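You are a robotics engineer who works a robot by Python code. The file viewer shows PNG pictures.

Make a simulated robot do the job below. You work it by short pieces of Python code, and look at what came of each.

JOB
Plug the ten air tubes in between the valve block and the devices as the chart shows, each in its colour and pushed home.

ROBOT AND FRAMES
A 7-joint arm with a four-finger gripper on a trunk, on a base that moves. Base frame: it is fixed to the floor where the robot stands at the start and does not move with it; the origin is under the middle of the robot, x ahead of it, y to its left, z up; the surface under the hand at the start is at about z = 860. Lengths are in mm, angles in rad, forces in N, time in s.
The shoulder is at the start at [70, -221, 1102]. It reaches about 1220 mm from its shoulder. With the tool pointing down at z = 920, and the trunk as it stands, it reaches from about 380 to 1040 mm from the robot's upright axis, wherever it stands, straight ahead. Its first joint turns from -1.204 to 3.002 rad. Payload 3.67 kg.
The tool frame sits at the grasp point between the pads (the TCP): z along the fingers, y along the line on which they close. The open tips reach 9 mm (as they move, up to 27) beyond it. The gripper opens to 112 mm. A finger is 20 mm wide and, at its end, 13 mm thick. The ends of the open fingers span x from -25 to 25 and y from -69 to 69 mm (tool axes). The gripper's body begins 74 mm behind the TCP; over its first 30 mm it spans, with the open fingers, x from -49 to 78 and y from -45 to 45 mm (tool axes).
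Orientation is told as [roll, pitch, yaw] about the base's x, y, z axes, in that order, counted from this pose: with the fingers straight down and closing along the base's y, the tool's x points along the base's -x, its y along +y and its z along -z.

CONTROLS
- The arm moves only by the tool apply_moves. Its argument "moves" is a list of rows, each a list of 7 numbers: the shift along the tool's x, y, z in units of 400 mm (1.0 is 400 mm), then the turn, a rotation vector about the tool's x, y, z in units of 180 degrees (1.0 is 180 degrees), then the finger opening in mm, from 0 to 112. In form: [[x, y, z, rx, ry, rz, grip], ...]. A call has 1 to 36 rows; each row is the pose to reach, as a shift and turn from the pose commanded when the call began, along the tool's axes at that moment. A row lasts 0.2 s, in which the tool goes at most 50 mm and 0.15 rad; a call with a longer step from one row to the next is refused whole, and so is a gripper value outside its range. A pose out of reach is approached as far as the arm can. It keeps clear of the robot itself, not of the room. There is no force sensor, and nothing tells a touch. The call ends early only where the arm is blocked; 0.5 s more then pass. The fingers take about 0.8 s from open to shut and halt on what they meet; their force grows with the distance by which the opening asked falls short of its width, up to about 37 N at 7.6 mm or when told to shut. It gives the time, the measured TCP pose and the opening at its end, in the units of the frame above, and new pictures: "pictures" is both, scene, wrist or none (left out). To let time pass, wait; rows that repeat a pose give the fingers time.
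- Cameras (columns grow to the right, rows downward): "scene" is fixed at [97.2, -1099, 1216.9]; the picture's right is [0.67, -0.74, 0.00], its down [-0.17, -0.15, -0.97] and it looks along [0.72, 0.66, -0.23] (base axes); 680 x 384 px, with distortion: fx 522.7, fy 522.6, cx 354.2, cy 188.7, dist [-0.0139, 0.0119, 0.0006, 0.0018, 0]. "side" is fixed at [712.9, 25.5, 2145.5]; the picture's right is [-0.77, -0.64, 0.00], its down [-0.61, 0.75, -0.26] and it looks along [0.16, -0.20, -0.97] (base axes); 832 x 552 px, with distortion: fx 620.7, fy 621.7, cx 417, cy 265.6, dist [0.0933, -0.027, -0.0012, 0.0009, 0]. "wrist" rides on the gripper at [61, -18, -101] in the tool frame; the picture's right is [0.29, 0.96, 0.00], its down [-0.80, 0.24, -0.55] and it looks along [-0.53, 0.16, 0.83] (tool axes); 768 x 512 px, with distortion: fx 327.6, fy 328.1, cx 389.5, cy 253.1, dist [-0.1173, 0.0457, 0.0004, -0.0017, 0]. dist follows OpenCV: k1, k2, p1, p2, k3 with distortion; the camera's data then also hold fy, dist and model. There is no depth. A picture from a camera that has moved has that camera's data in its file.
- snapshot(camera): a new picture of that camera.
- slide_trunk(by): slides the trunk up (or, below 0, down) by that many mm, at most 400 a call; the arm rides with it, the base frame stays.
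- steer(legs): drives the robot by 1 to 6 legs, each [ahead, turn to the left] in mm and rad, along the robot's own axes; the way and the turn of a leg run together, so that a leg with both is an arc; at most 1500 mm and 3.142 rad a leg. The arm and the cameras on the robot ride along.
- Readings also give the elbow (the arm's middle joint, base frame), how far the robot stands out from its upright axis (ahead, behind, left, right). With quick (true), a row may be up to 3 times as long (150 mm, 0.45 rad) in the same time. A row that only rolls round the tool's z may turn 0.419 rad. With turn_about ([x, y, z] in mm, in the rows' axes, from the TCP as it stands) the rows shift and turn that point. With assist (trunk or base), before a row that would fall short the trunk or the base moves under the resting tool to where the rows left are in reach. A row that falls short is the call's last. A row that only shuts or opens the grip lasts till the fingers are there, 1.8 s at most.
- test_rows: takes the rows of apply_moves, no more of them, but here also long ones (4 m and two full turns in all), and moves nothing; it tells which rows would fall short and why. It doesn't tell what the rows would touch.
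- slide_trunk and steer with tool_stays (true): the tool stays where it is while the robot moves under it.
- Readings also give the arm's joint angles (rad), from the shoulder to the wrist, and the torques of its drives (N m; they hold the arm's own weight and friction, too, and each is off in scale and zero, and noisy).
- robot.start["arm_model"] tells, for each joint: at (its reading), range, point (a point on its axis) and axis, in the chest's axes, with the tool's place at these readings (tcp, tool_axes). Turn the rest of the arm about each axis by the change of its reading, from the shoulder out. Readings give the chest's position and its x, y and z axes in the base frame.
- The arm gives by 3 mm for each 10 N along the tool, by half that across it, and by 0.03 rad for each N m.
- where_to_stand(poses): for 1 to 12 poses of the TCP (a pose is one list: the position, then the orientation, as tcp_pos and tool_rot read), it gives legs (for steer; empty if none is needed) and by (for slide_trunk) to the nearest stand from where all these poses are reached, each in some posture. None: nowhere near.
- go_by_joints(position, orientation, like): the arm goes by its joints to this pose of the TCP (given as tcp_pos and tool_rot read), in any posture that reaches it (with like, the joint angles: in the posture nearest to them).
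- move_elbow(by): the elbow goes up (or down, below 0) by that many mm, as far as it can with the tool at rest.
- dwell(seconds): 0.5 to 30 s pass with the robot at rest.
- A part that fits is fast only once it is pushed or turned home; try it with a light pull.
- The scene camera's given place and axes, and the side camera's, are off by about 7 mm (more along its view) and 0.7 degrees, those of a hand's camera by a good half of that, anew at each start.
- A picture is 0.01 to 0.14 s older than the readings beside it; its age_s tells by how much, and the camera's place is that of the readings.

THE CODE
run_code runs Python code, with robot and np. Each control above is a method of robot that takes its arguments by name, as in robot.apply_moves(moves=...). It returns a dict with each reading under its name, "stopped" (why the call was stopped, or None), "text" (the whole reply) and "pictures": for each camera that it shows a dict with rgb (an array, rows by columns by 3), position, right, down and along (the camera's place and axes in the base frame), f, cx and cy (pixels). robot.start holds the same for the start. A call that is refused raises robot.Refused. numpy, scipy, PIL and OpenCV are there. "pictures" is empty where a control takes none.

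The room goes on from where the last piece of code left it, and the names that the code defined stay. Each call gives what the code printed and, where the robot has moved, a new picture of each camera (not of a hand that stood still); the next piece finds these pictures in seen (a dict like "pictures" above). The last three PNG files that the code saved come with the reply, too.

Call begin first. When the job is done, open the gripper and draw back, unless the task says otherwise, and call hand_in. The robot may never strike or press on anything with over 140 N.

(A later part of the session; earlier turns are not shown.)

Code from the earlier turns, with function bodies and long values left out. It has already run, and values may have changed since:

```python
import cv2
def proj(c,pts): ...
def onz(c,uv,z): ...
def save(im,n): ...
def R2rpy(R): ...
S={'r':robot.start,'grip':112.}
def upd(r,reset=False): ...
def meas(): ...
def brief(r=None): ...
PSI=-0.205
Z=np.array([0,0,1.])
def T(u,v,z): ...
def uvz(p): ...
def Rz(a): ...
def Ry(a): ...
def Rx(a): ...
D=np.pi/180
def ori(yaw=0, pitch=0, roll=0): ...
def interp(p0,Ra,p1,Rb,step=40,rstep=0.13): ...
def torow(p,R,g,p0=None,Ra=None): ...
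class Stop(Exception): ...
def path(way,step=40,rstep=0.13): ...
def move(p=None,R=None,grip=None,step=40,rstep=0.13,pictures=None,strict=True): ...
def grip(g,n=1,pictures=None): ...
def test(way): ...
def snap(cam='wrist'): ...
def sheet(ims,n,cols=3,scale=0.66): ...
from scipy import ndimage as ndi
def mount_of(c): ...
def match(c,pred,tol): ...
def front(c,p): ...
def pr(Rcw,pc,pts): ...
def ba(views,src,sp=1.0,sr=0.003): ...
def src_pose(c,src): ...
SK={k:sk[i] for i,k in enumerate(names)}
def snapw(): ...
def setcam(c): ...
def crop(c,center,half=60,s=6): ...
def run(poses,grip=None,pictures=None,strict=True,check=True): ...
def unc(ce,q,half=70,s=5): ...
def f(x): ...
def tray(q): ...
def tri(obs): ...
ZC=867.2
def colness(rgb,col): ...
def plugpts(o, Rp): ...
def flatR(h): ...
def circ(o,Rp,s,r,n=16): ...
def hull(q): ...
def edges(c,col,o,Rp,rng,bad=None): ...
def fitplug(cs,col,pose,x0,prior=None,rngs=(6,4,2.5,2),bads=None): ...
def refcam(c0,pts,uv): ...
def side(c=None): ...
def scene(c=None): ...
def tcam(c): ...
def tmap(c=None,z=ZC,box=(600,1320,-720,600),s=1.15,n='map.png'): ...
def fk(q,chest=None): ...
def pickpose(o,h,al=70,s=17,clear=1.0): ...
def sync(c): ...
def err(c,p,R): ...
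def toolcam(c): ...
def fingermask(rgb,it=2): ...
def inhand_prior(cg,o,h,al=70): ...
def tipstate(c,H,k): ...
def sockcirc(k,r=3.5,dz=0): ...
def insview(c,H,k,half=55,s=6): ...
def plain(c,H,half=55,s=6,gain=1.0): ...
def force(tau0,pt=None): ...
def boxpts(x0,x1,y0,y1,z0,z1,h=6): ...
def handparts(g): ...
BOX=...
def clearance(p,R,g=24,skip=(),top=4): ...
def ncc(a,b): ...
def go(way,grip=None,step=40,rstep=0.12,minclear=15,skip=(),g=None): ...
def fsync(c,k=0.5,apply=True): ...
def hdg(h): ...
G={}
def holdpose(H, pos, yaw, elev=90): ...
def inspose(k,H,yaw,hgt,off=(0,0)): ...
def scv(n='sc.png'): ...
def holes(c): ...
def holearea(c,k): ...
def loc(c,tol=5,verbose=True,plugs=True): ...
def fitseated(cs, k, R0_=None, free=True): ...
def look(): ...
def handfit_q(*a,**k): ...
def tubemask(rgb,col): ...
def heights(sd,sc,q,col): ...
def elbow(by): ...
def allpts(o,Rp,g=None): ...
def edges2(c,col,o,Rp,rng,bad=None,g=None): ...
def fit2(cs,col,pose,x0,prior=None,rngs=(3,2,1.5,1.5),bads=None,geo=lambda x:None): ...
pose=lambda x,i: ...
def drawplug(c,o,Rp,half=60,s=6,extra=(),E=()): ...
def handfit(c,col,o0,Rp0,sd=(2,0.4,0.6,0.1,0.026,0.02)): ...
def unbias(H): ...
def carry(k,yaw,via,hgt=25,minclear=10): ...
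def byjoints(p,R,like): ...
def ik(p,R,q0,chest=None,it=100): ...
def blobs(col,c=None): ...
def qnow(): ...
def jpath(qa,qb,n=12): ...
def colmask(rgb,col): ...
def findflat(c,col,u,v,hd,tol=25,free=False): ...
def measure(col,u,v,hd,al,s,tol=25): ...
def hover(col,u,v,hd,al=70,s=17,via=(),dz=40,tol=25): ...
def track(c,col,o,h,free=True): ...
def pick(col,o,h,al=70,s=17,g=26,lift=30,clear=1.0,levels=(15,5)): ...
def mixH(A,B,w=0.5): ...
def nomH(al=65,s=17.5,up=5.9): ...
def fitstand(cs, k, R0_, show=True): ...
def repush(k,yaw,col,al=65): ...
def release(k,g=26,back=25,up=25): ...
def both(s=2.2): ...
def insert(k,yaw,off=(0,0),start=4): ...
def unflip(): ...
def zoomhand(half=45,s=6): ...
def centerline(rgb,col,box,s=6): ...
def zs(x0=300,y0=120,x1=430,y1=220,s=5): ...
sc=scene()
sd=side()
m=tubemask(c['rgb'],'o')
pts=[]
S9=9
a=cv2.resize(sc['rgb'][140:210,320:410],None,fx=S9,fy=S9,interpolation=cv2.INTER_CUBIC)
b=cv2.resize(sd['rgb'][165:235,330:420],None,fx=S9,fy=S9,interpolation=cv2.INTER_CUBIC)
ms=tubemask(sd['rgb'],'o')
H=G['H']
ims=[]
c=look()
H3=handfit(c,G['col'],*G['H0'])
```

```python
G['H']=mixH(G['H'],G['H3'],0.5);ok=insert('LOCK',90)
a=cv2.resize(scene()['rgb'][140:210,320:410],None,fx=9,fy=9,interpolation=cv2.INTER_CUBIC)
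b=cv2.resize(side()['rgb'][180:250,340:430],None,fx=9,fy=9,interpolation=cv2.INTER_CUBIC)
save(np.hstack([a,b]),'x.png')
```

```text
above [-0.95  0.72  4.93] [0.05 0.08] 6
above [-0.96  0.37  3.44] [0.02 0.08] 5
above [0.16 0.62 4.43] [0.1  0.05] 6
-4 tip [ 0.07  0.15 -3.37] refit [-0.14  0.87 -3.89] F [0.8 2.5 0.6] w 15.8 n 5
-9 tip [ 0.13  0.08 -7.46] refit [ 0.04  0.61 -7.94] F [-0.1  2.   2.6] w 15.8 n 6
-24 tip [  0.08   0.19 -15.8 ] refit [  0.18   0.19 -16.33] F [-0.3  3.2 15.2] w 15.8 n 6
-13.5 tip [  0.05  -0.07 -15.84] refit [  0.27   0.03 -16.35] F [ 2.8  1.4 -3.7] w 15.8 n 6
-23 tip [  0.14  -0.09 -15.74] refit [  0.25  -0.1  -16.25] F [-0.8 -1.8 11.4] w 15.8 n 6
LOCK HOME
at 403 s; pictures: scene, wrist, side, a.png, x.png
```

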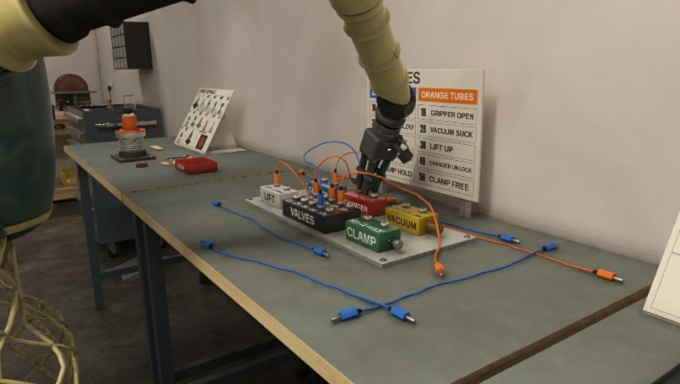

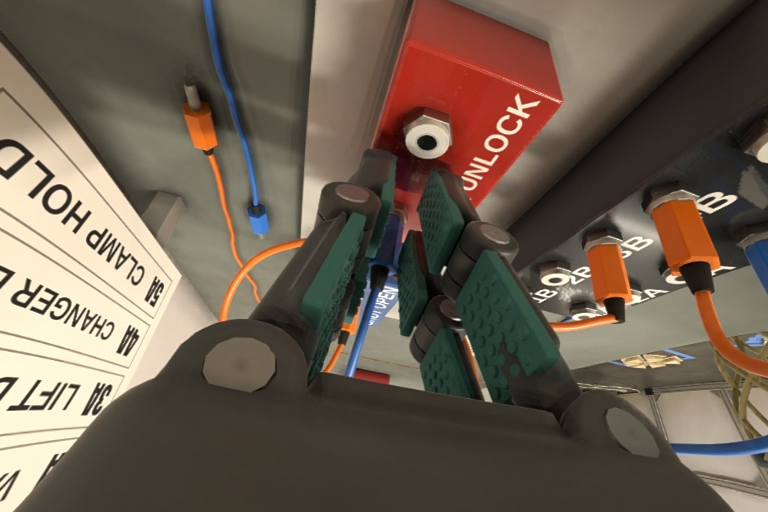

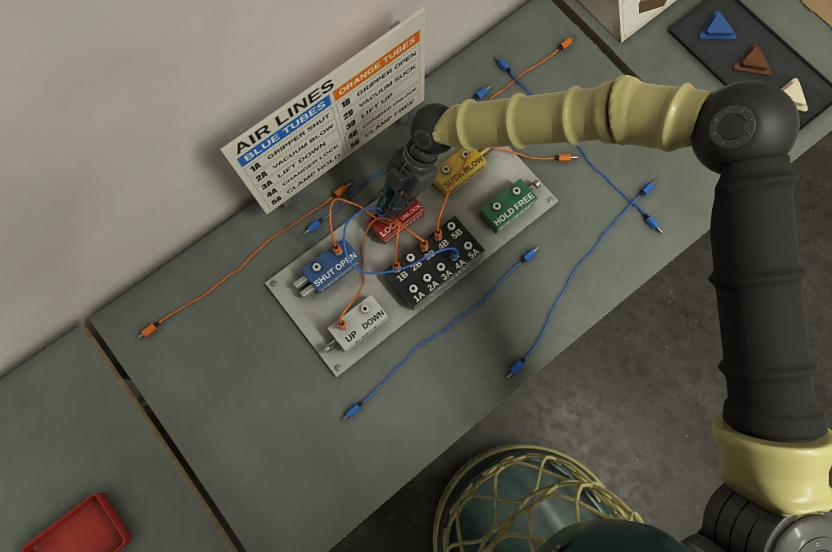

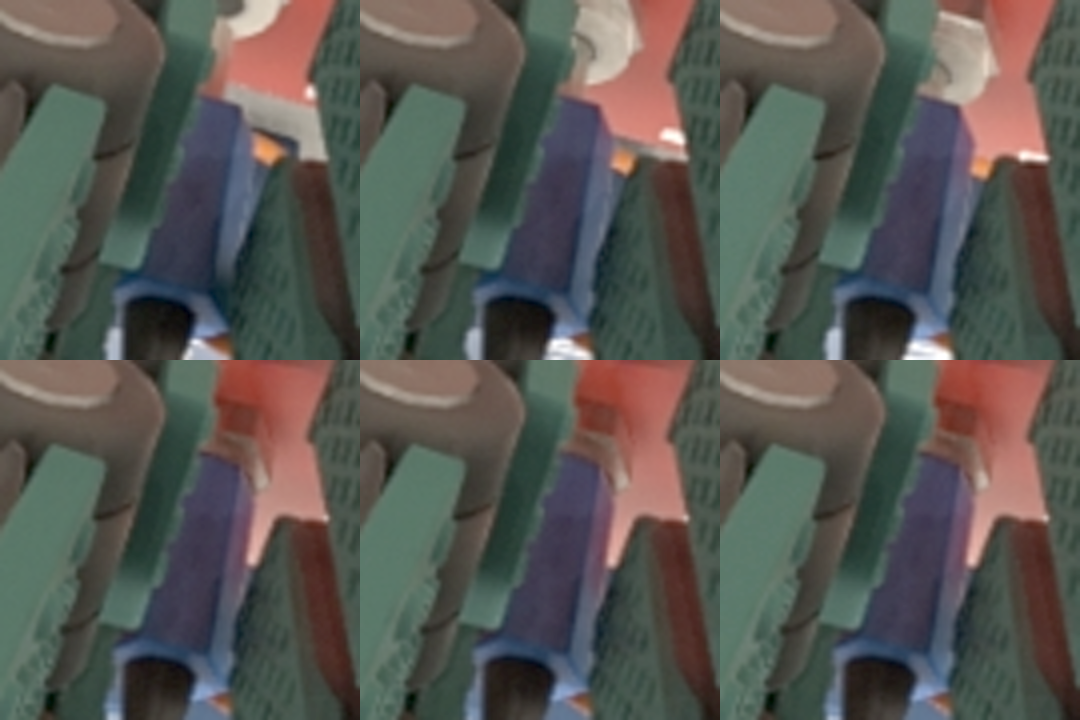

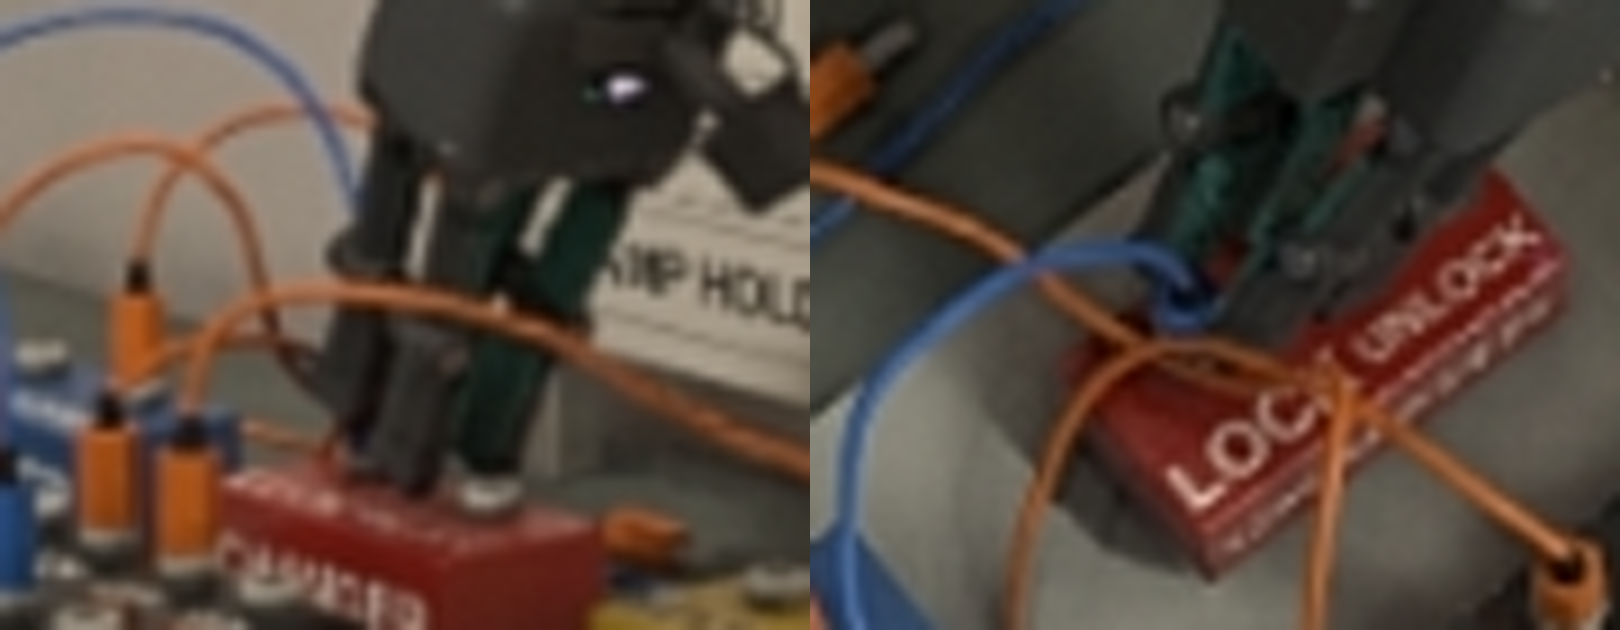

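```python
release('LOCK',g=22);ims=[G['seat']]
move(S['p']+G['x']*40+30*Z,step=15);save(both(),'x.png');sheet(ims,'a.png',1,1);brief()
```

```text
LOCK offset [-0.24  0.06  0.51] roll 47.6 tilt [ 2.6 -0.1] res 0.23 91
t 405.7 tcp [1020.7, -356.5, 1002.6] rot [-0.001, -0.47, 1.36] g 21.5 q [2.093, 0.686, 0.595, 1.522, -0.518, -0.862, -1.395] stopped None
at 406 s; pictures: scene, wrist, side, x.png, a.png
```

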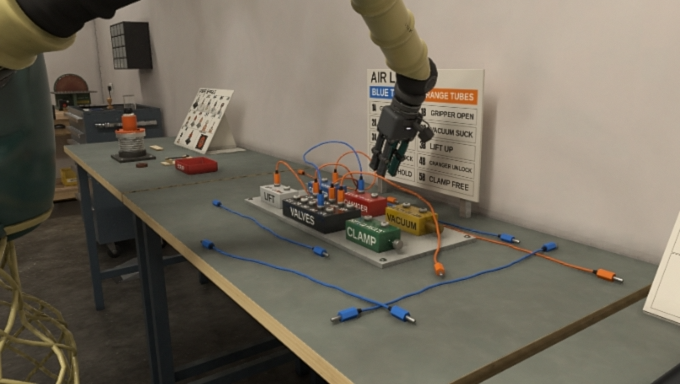

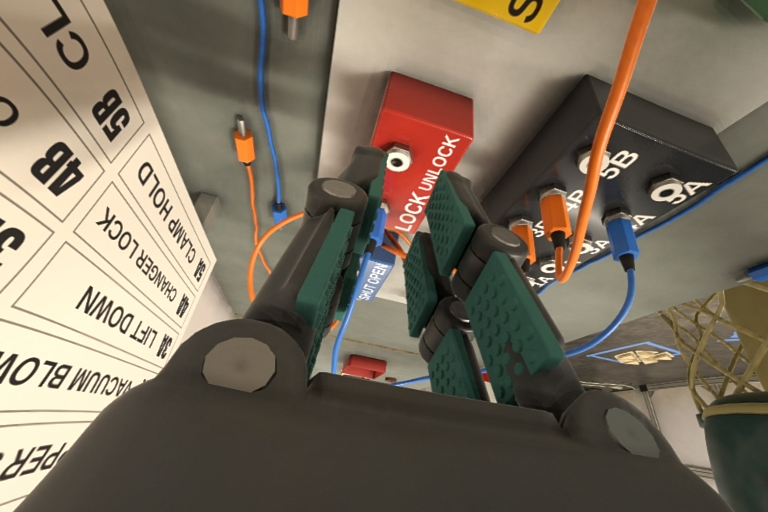

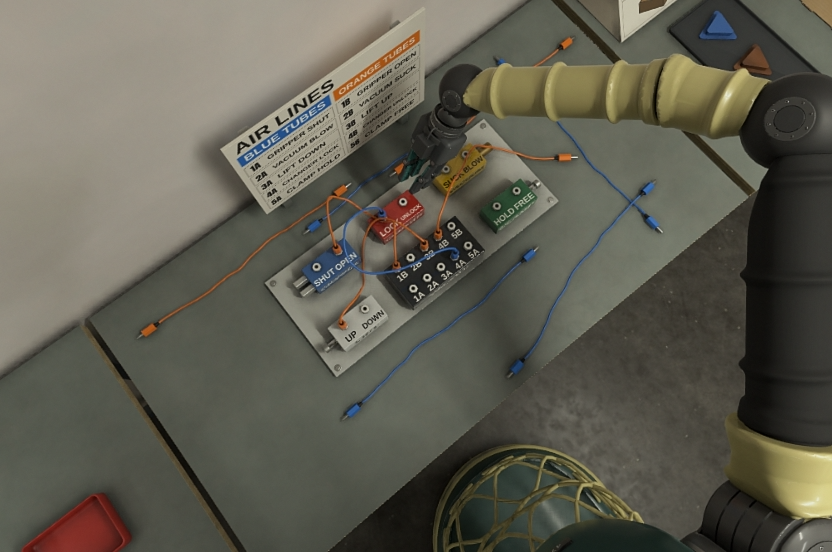

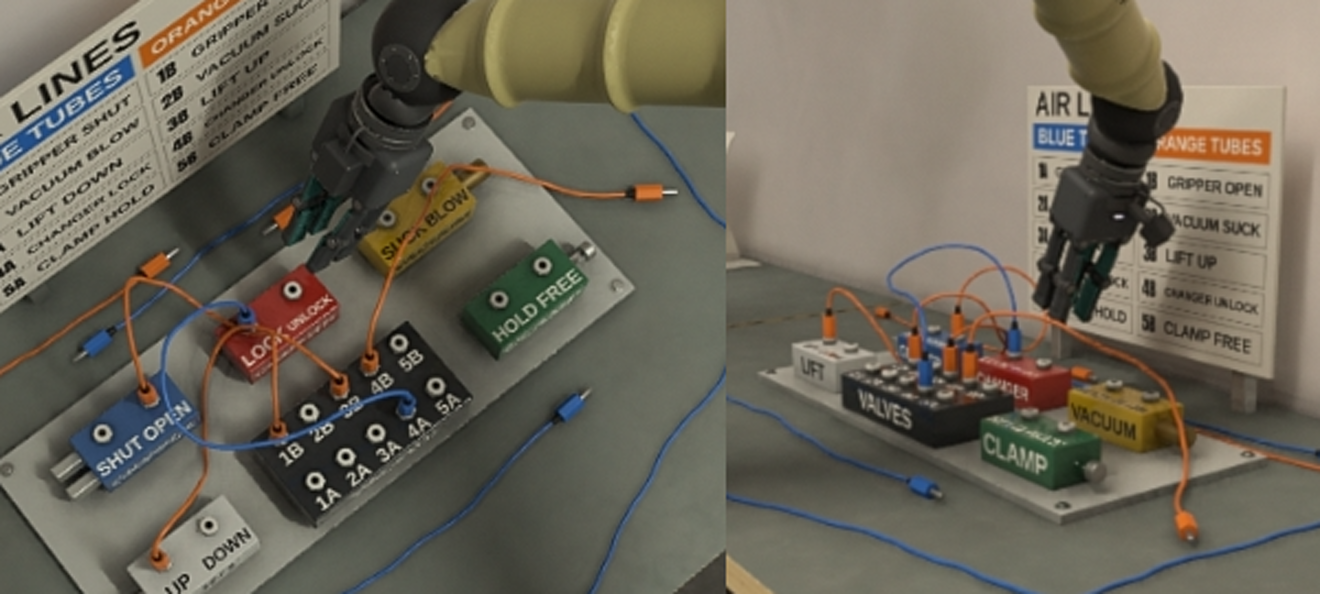

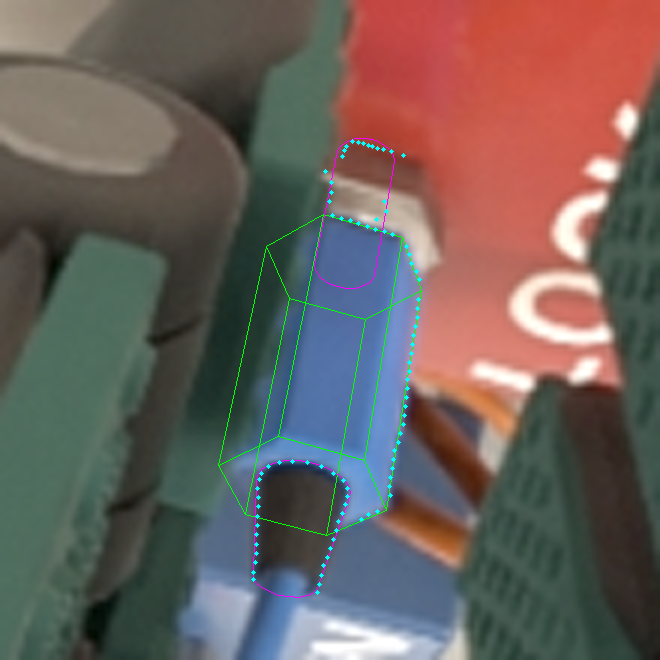

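```python
blobs('o')
for al,s in((65,17.5),(63,18),(60,18.5),(55,19)):
    o=T(943,-452,ZC)+13*flatR(PSI-128*D)[:,0]
    print(al,clearance(*pickpose(o,PSI-128*D,al,s),26,skip=[('finger','table')],top=3))
    Hn=nomH(al,s)
    print('   ins',[(y,clearance(*inspose('UNLOCK',Hn,y,-16),22,skip=['UNLOCK'],top=1)) for y in(60,75,90,110)])
tmap()
```

```text
o [1198.  461.] axis 88 1049
o [1192.  -21.] axis 104 1201
o [1195.    3.] axis 90 163
o [1153. -154.] axis 109 629
o [1148. -644.] axis 98 1101
o [1090.   64.] axis 102 318
o [1086. -307.] axis 101 227
o [1073. -334.] axis 57 239
o [1055. -230.] axis 108 1031
o [1042. -200.] axis 113 227
o [ 980. -122.] axis 75 339
o [979. -84.] axis 74 286
o [966. 151.] axis 113 189
o [954. 154.] axis 92 241
o [ 942. -451.] axis 54 1111
65 [(4.1, 'body', 'vacrod'), (12.5, 'knuckle', 'clamprod'), (14.6, 'body', 'clamprod')]
   ins [(60, [(4.5, 'finger', 'chg')]), (75, [(6.4, 'finger', 'chg')]), (90, [(9.4, 'finger', 'chg')]), (110, [(8.1, 'finger', 'chg')])]
63 [(7.4, 'body', 'vacrod'), (12.5, 'knuckle', 'clamprod'), (14.9, 'body', 'clamprod')]
   ins [(60, [(3.5, 'finger', 'chg')]), (75, [(5.3, 'finger', 'chg')]), (90, [(8.4, 'finger', 'chg')]), (110, [(7.0, 'finger', 'chg')])]
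60 [(12.5, 'knuckle', 'clamprod'), (14.7, 'body', 'vacrod'), (15.3, 'body', 'clamprod')]
   ins [(60, [(1.7, 'finger', 'chg')]), (75, [(3.3, 'finger', 'chg')]), (90, [(6.6, 'finger', 'chg')]), (110, [(5.3, 'finger', 'chg')])]
55 [(13.7, 'knuckle', 'clamprod'), (15.9, 'body', 'clamprod'), (21.1, 'body', 'clamp')]
   ins [(60, [(-1.5, 'finger', 'chg')]), (75, [(0.6, 'finger', 'chg')]), (90, [(3.4, 'finger', 'chg')]), (110, [(3.0, 'finger', 'chg')])]
at 406 s; pictures: map.png
```

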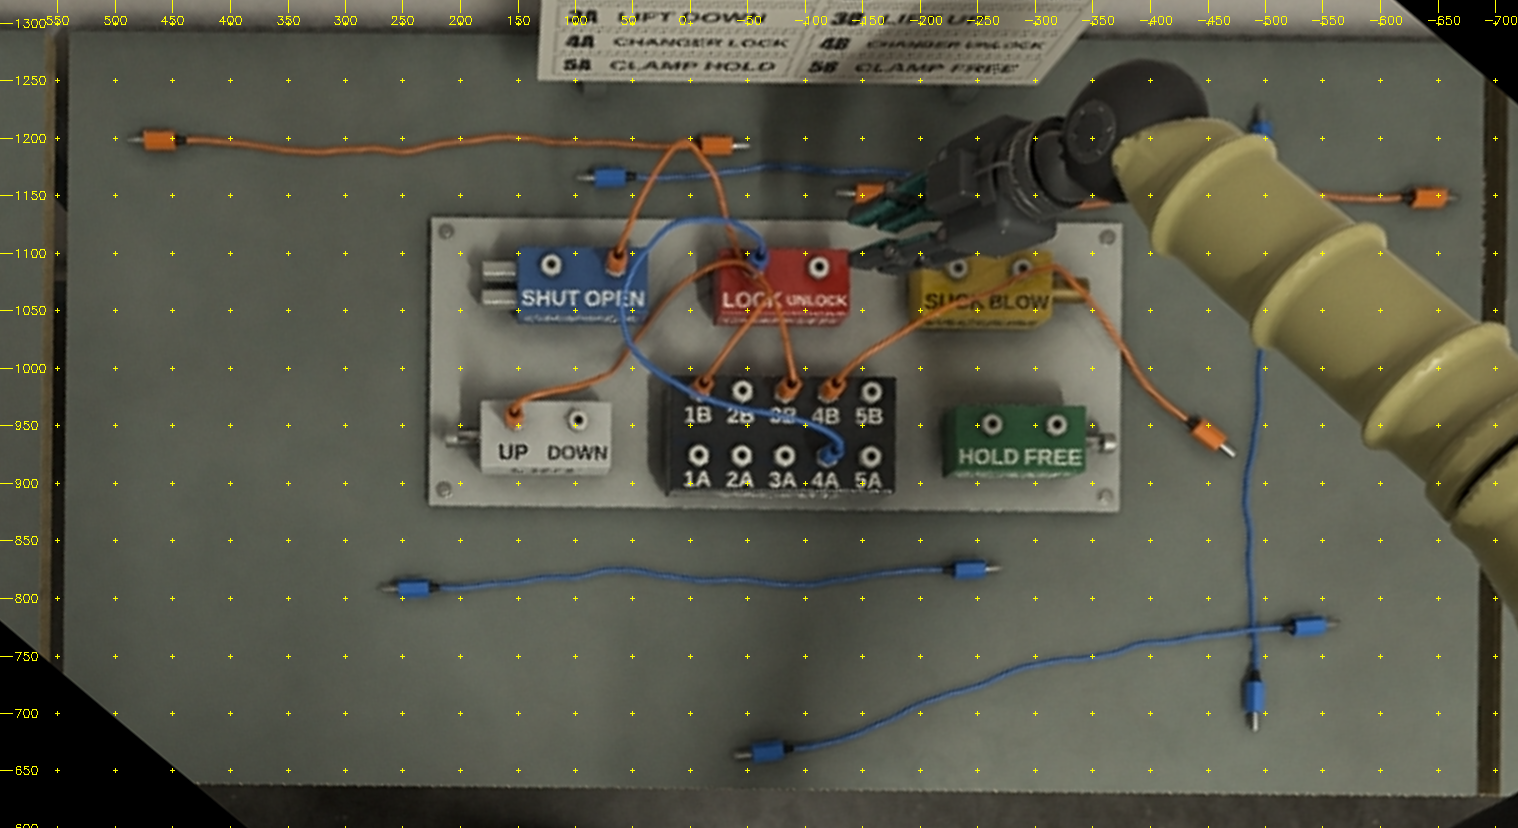

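```python
o,h=hover('o',942,-451,-126,60,18.5,via=[(T(1050,-220,1090),ori(90,-20)),(T(990,-380,1090),ori(60,20))],dz=45)
print(uvz(o).round(1),(h-PSI)/D);save(both(),'x.png')
```

```text
t 410.1 tcp [840.0, -624.4, 940.5] rot [0.005, 1.049, 0.736] g 43.7 q [2.007, 0.192, -0.141, 1.438, -0.929, -1.299, -0.555] stopped None
elbow [ 787. -203. 1440.]
plug front [ 932.8 -460.   867.2] heading -127.2 res 0.34 125
  free fit: shift [-1.   0.5 -1.5] yaw,pitch,roll [-1.8  3.6 15.7] res 0.22
clear [(8.1, 'knuckle', 'clamprod'), (11.6, 'body', 'clamprod'), (14.5, 'body', 'vacrod')]
[ 932.8 -460.   867.2] -127.16746404912482
at 410 s; pictures: scene, wrist, side, a.png, x.png
```

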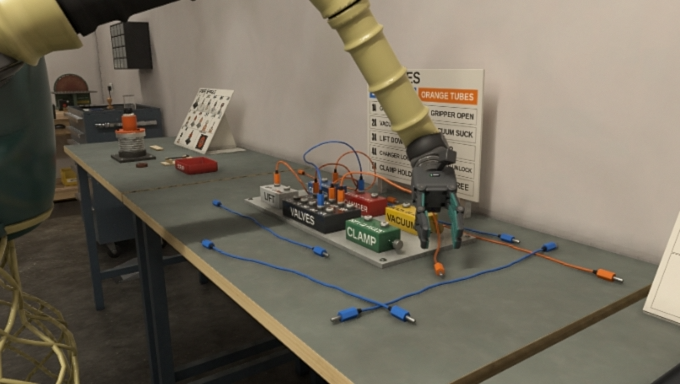

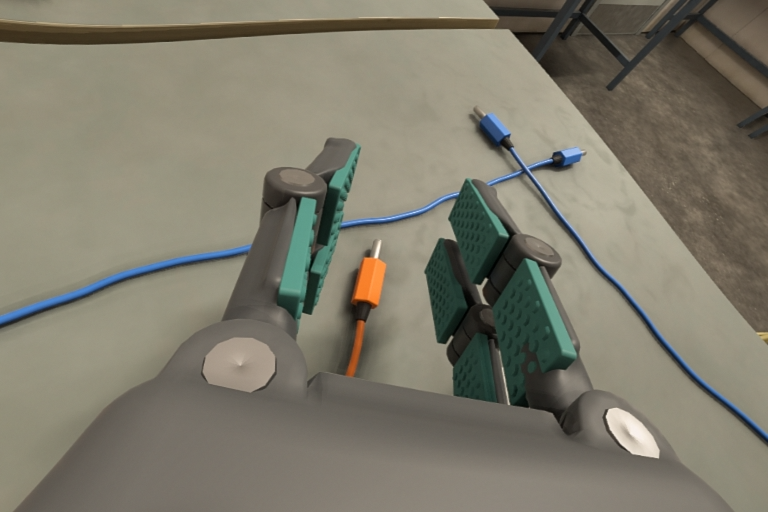

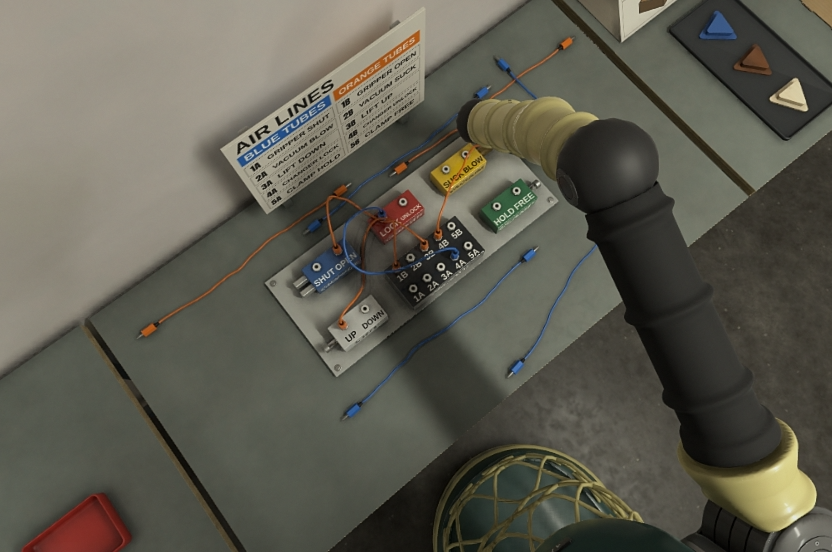

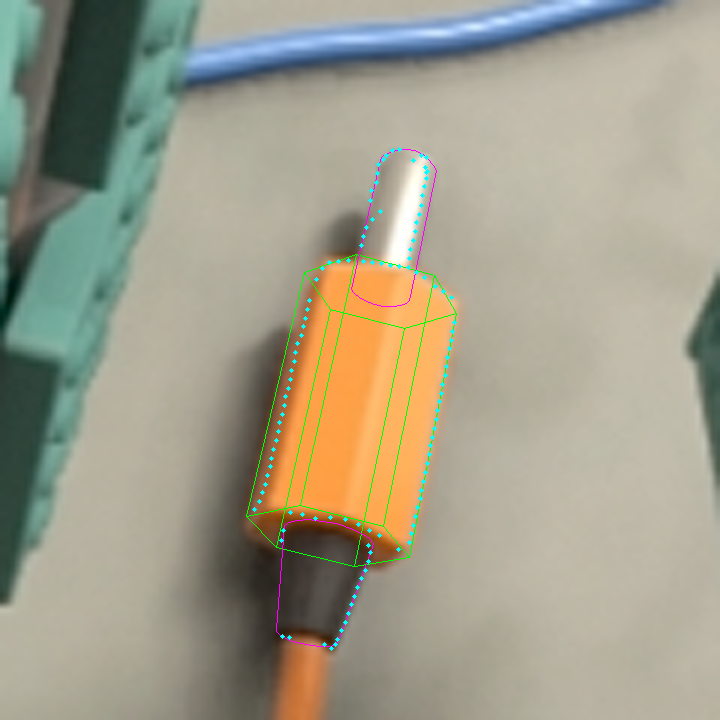

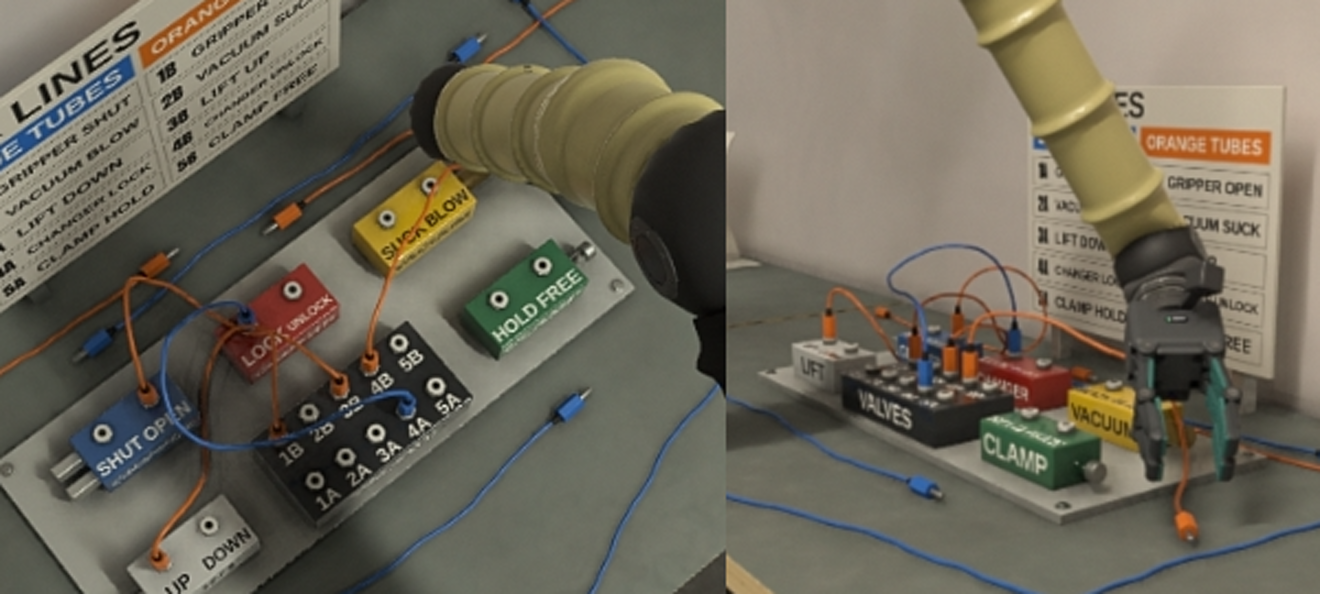

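```python
pick('o',o,h,60,18.5,g=26,levels=(18,6));print(G['H0'][0].round(2),G['H0'][1][:,0].round(3),G['H'][0].round(2),G['H'][1][:,0].round(3));save(both(),'x.png')
```

```text
plug front [ 934.  -459.8  867.2] heading -127.2 res 0.37 n 136 | free dz -0.5 ypr [-0.9 -1.2  9.7] res 0.16
 err (array([-0.85, -0.41,  0.26]), array([-0.0023, -0.0017, -0.0005]))
plug front [ 933.6 -460.4  867.2] heading -127.0 res 0.38 n 113 | free dz -0.0 ypr [ -0.1  -1.4 -21.6] res 0.19
 err (array([0.04, 0.64, 0.77]), array([-0.002, -0.   ,  0.   ]))
 err (array([-0.47,  0.54, -0.67]), array([-0.0023, -0.0001, -0.0026])) F [ 0.4  0.6 -0.5]
plug front [ 933.4 -460.3  867.2] heading -127.1 res 0.36 n 115 | free dz -1.3 ypr [ -0.2  -0.3 -22.2] res 0.23
width 14.1
width 14.1
hand: shift [-0.1  -0.22  0.  ] turn deg [ 3.1 -1.  -0. ] res 0.24 91 tip [-1.91  0.22 51.97]
[-10.35   0.    38.49] [0.499 0.    0.867] [-9.94  0.17 37.88] [0.513 0.    0.858]
at 415 s; pictures: scene, wrist, side, a.png, x.png
```

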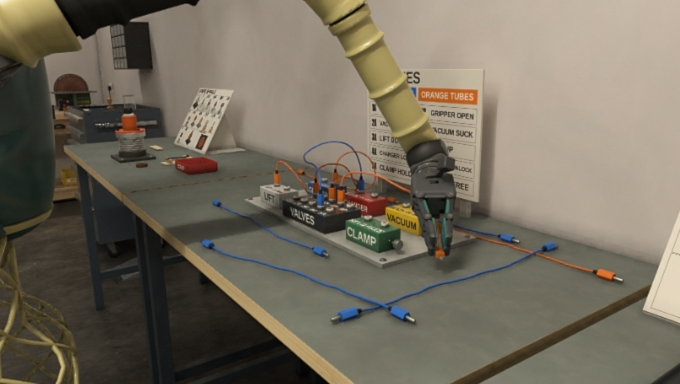

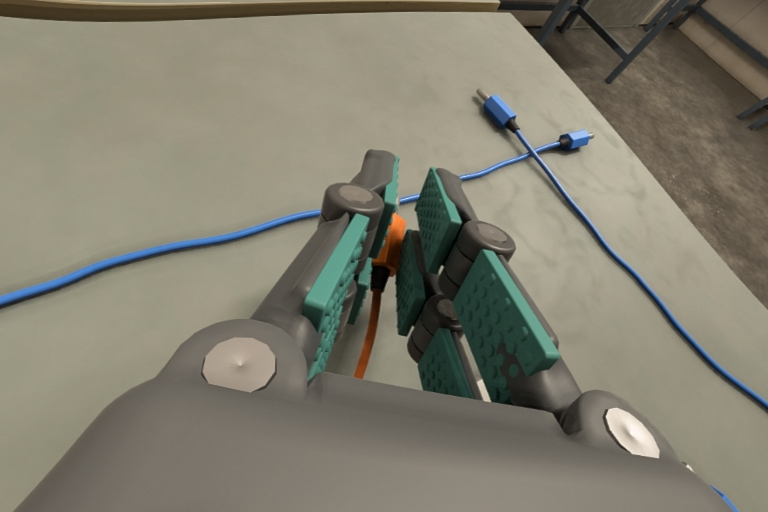

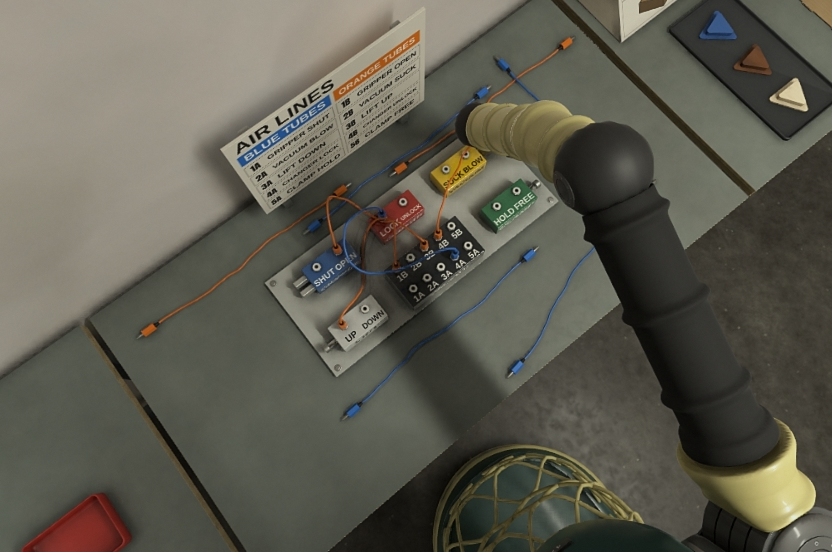

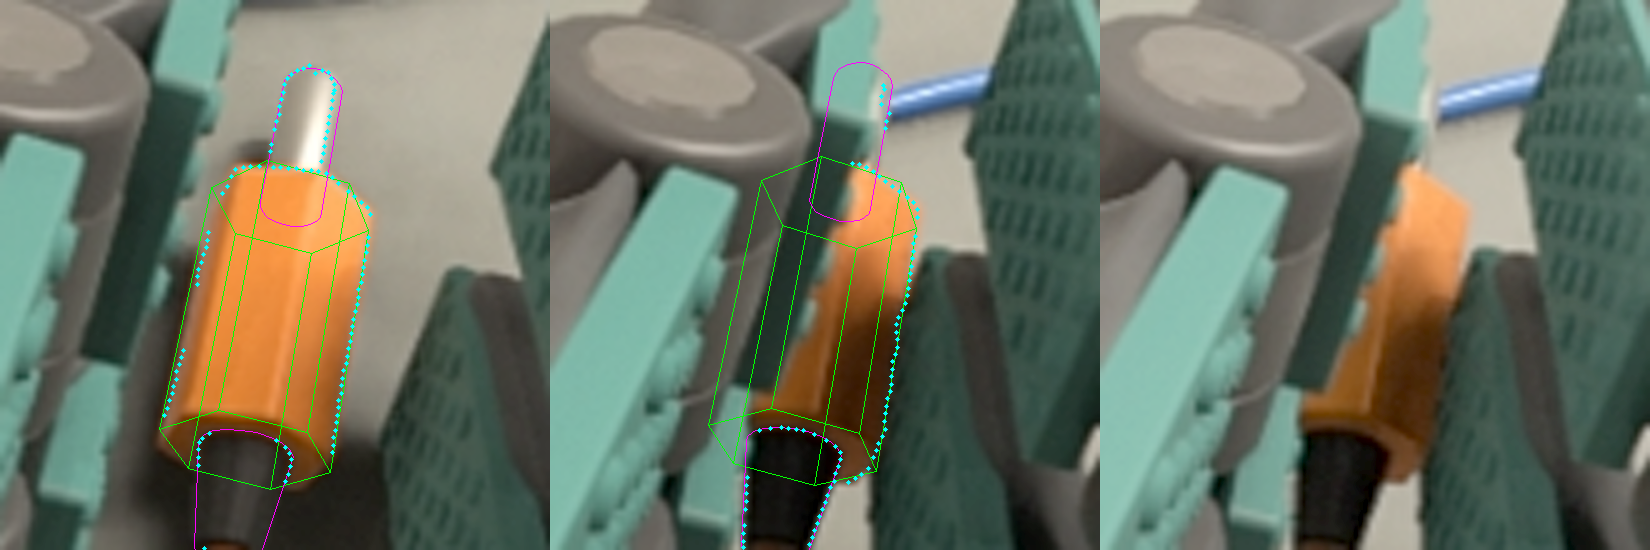

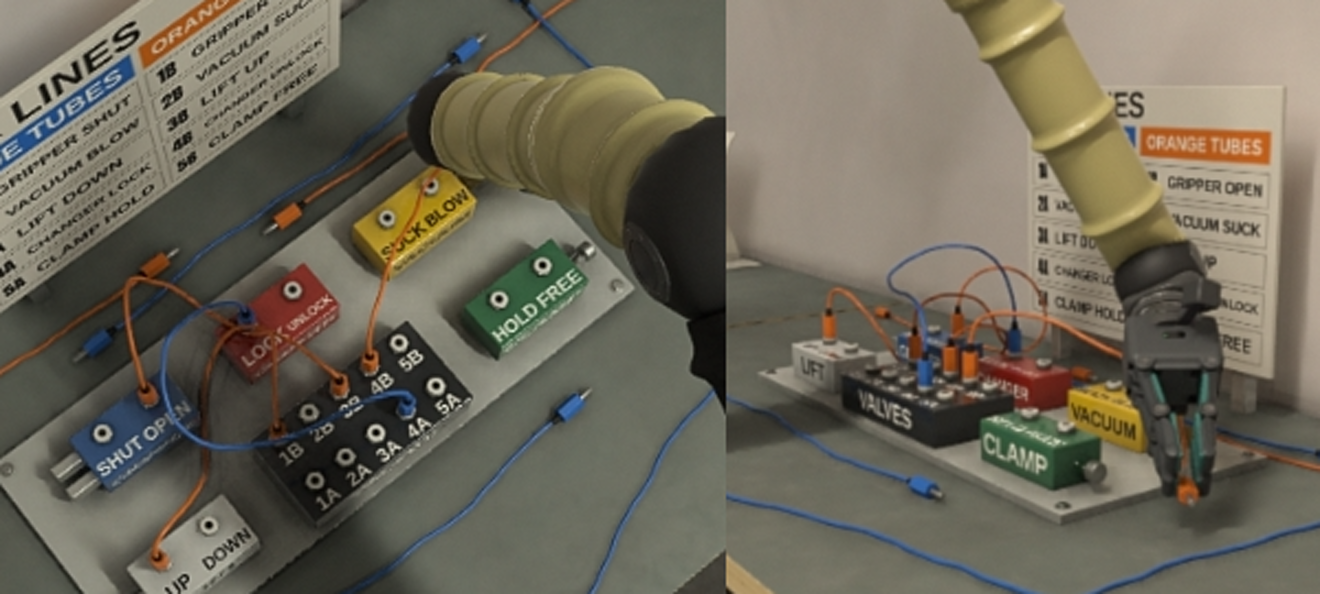

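```python
def roll30(H): return H[0],H[1]@Rx(30*D)
c=G['c'];H0=roll30(G['H0']);Hf=handfit(c,'o',*H0);save(drawplug(toolcam(c),*Hf,55,7,E=G['E']),'a.png');print(Hf[0],Hf[1][:,0],unbias(Hf)[0],unbias(Hf)[1][:,0])
```

```text
hand: shift [-0.19 -0.22  0.14] turn deg [ 1.1 -0.3 -0.1] res 0.2 86 tip [-2.34  0.43 52.12]
[-10.37066299   0.35316787  38.28306533] [0.50220508 0.0050684  0.8647337 ] [-10.19100382   0.3022503   37.92932816] [0.50220508 0.0050684  0.8647337 ]
at 415 s; pictures: a.png
```

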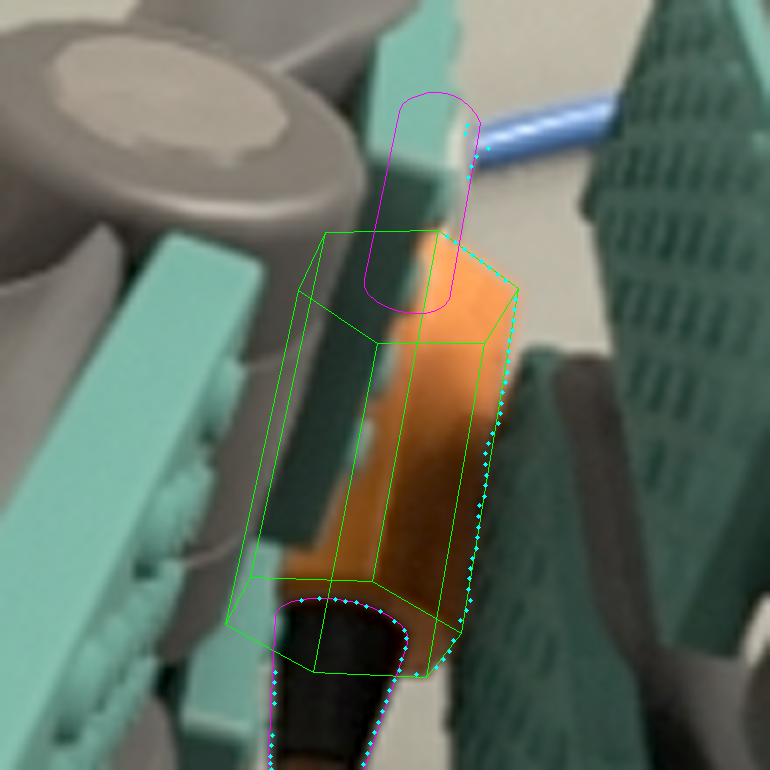

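```python
G['H0']=H0;G['H']=H=mixH(unbias(Hf),H0,0.4)
go([holdpose(H,T(950,-435,965),55,8),holdpose(H,T(990,-370,1010),72,50),holdpose(H,T(1050,-270,1000),100,90)],step=25,rstep=0.1,minclear=10);brief()
a=both()
go([holdpose(H,T(1075,-180,975),110,90)],step=25,rstep=0.1,minclear=10);brief()
save(np.vstack([a,both()]),'x.png')
```

```text
t 419.3 tcp [971.4, -504.9, 1027.8] rot [-0.002, -0.522, 1.545] g 14.1 q [2.103, 0.853, 0.59, 1.37, -0.506, -1.161, -1.751] stopped None
t 420.8 tcp [1020.9, -423.2, 1002.5] rot [-0.003, -0.521, 1.716] g 14.1 q [1.988, 0.712, 0.677, 1.307, -0.487, -1.176, -1.827] stopped None
at 421 s; pictures: scene, wrist, side, x.png
```

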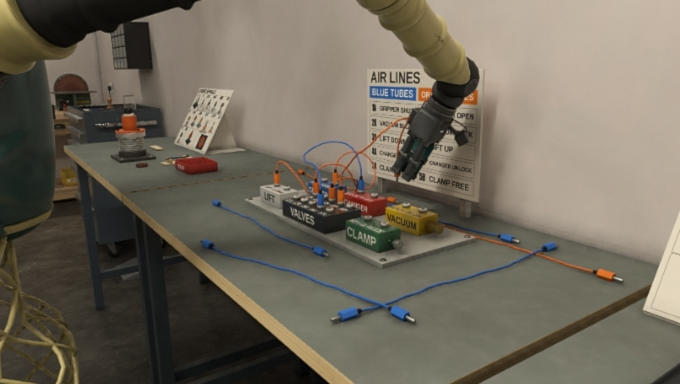

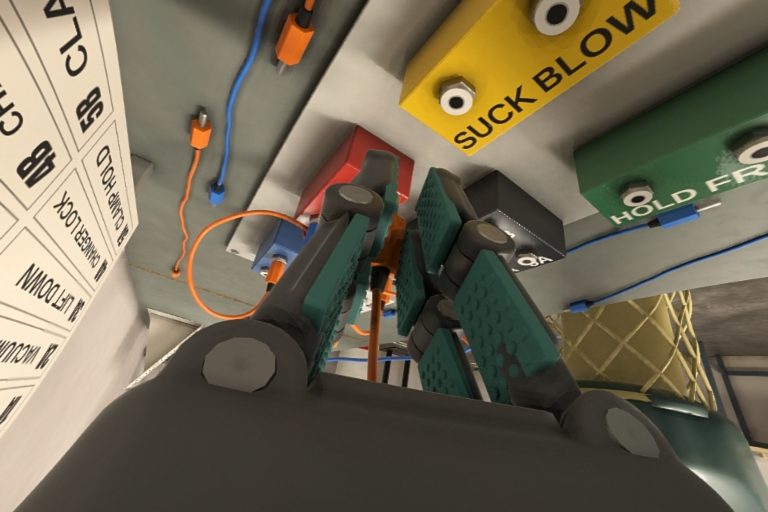

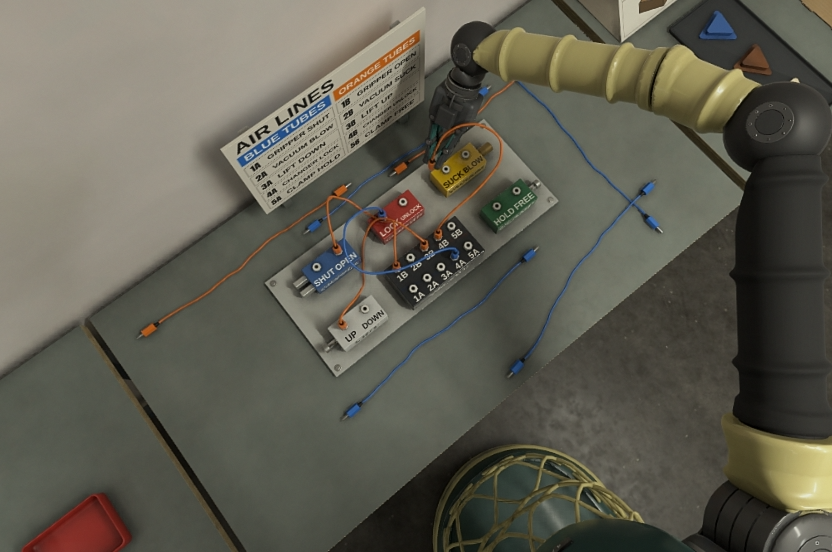

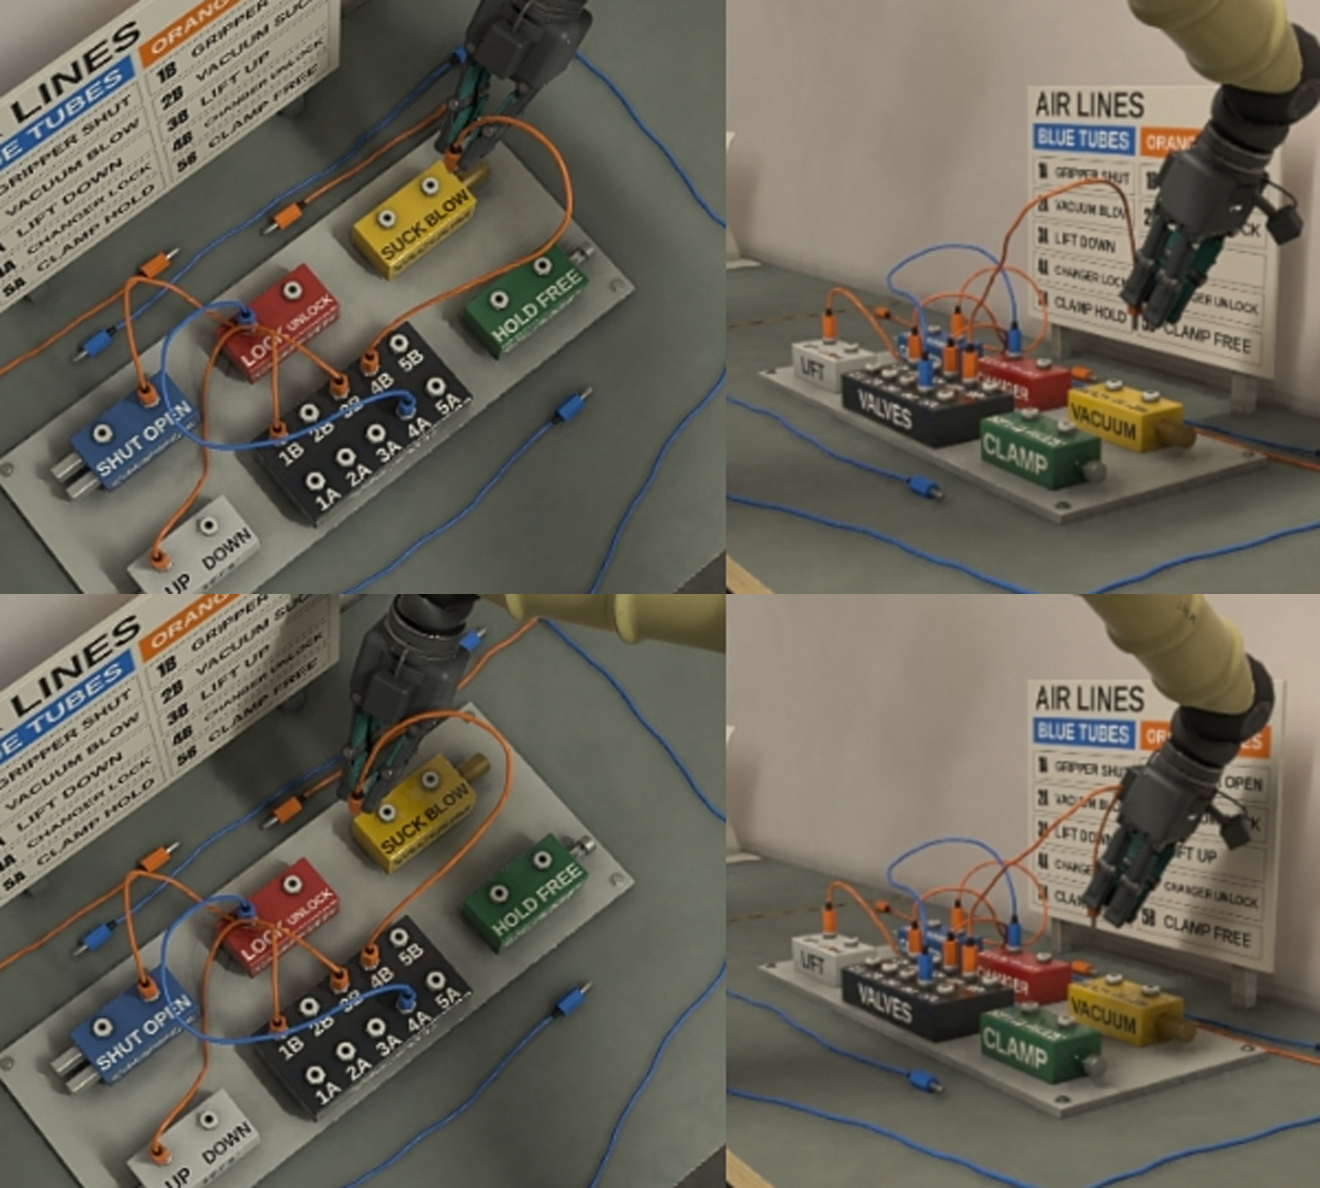

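```python
c=carry('UNLOCK',115,[(1074,-130,960,115,90)],hgt=12,minclear=3)
save(both(),'x.png')
```

```text
final clear [(4.7, 'finger', 'chg'), (32.2, 'finger', 'LOCK'), (41.8, 'finger', 'vac')]
t 422.4 tcp [1033.7, -342.5, 973.9] rot [-0.005, -0.527, 1.806] g 14.1 q [1.939, 0.621, 0.705, 1.332, -0.476, -1.124, -1.838] stopped None
elbow [ 732. -382. 1386.]
(array([-1.22670245,  2.11585087, 11.52111458]), array([0.01, 0.22])) 4
hand: shift [-0.32 -0.21  0.08] turn deg [ 2.9  0.  -0. ] res 0.21 93 tip [-2.56  0.22 52.1 ]
was [-2.24  0.23 52.  ]
at 423 s; pictures: scene, wrist, side, sc.png, b.png, x.png
```

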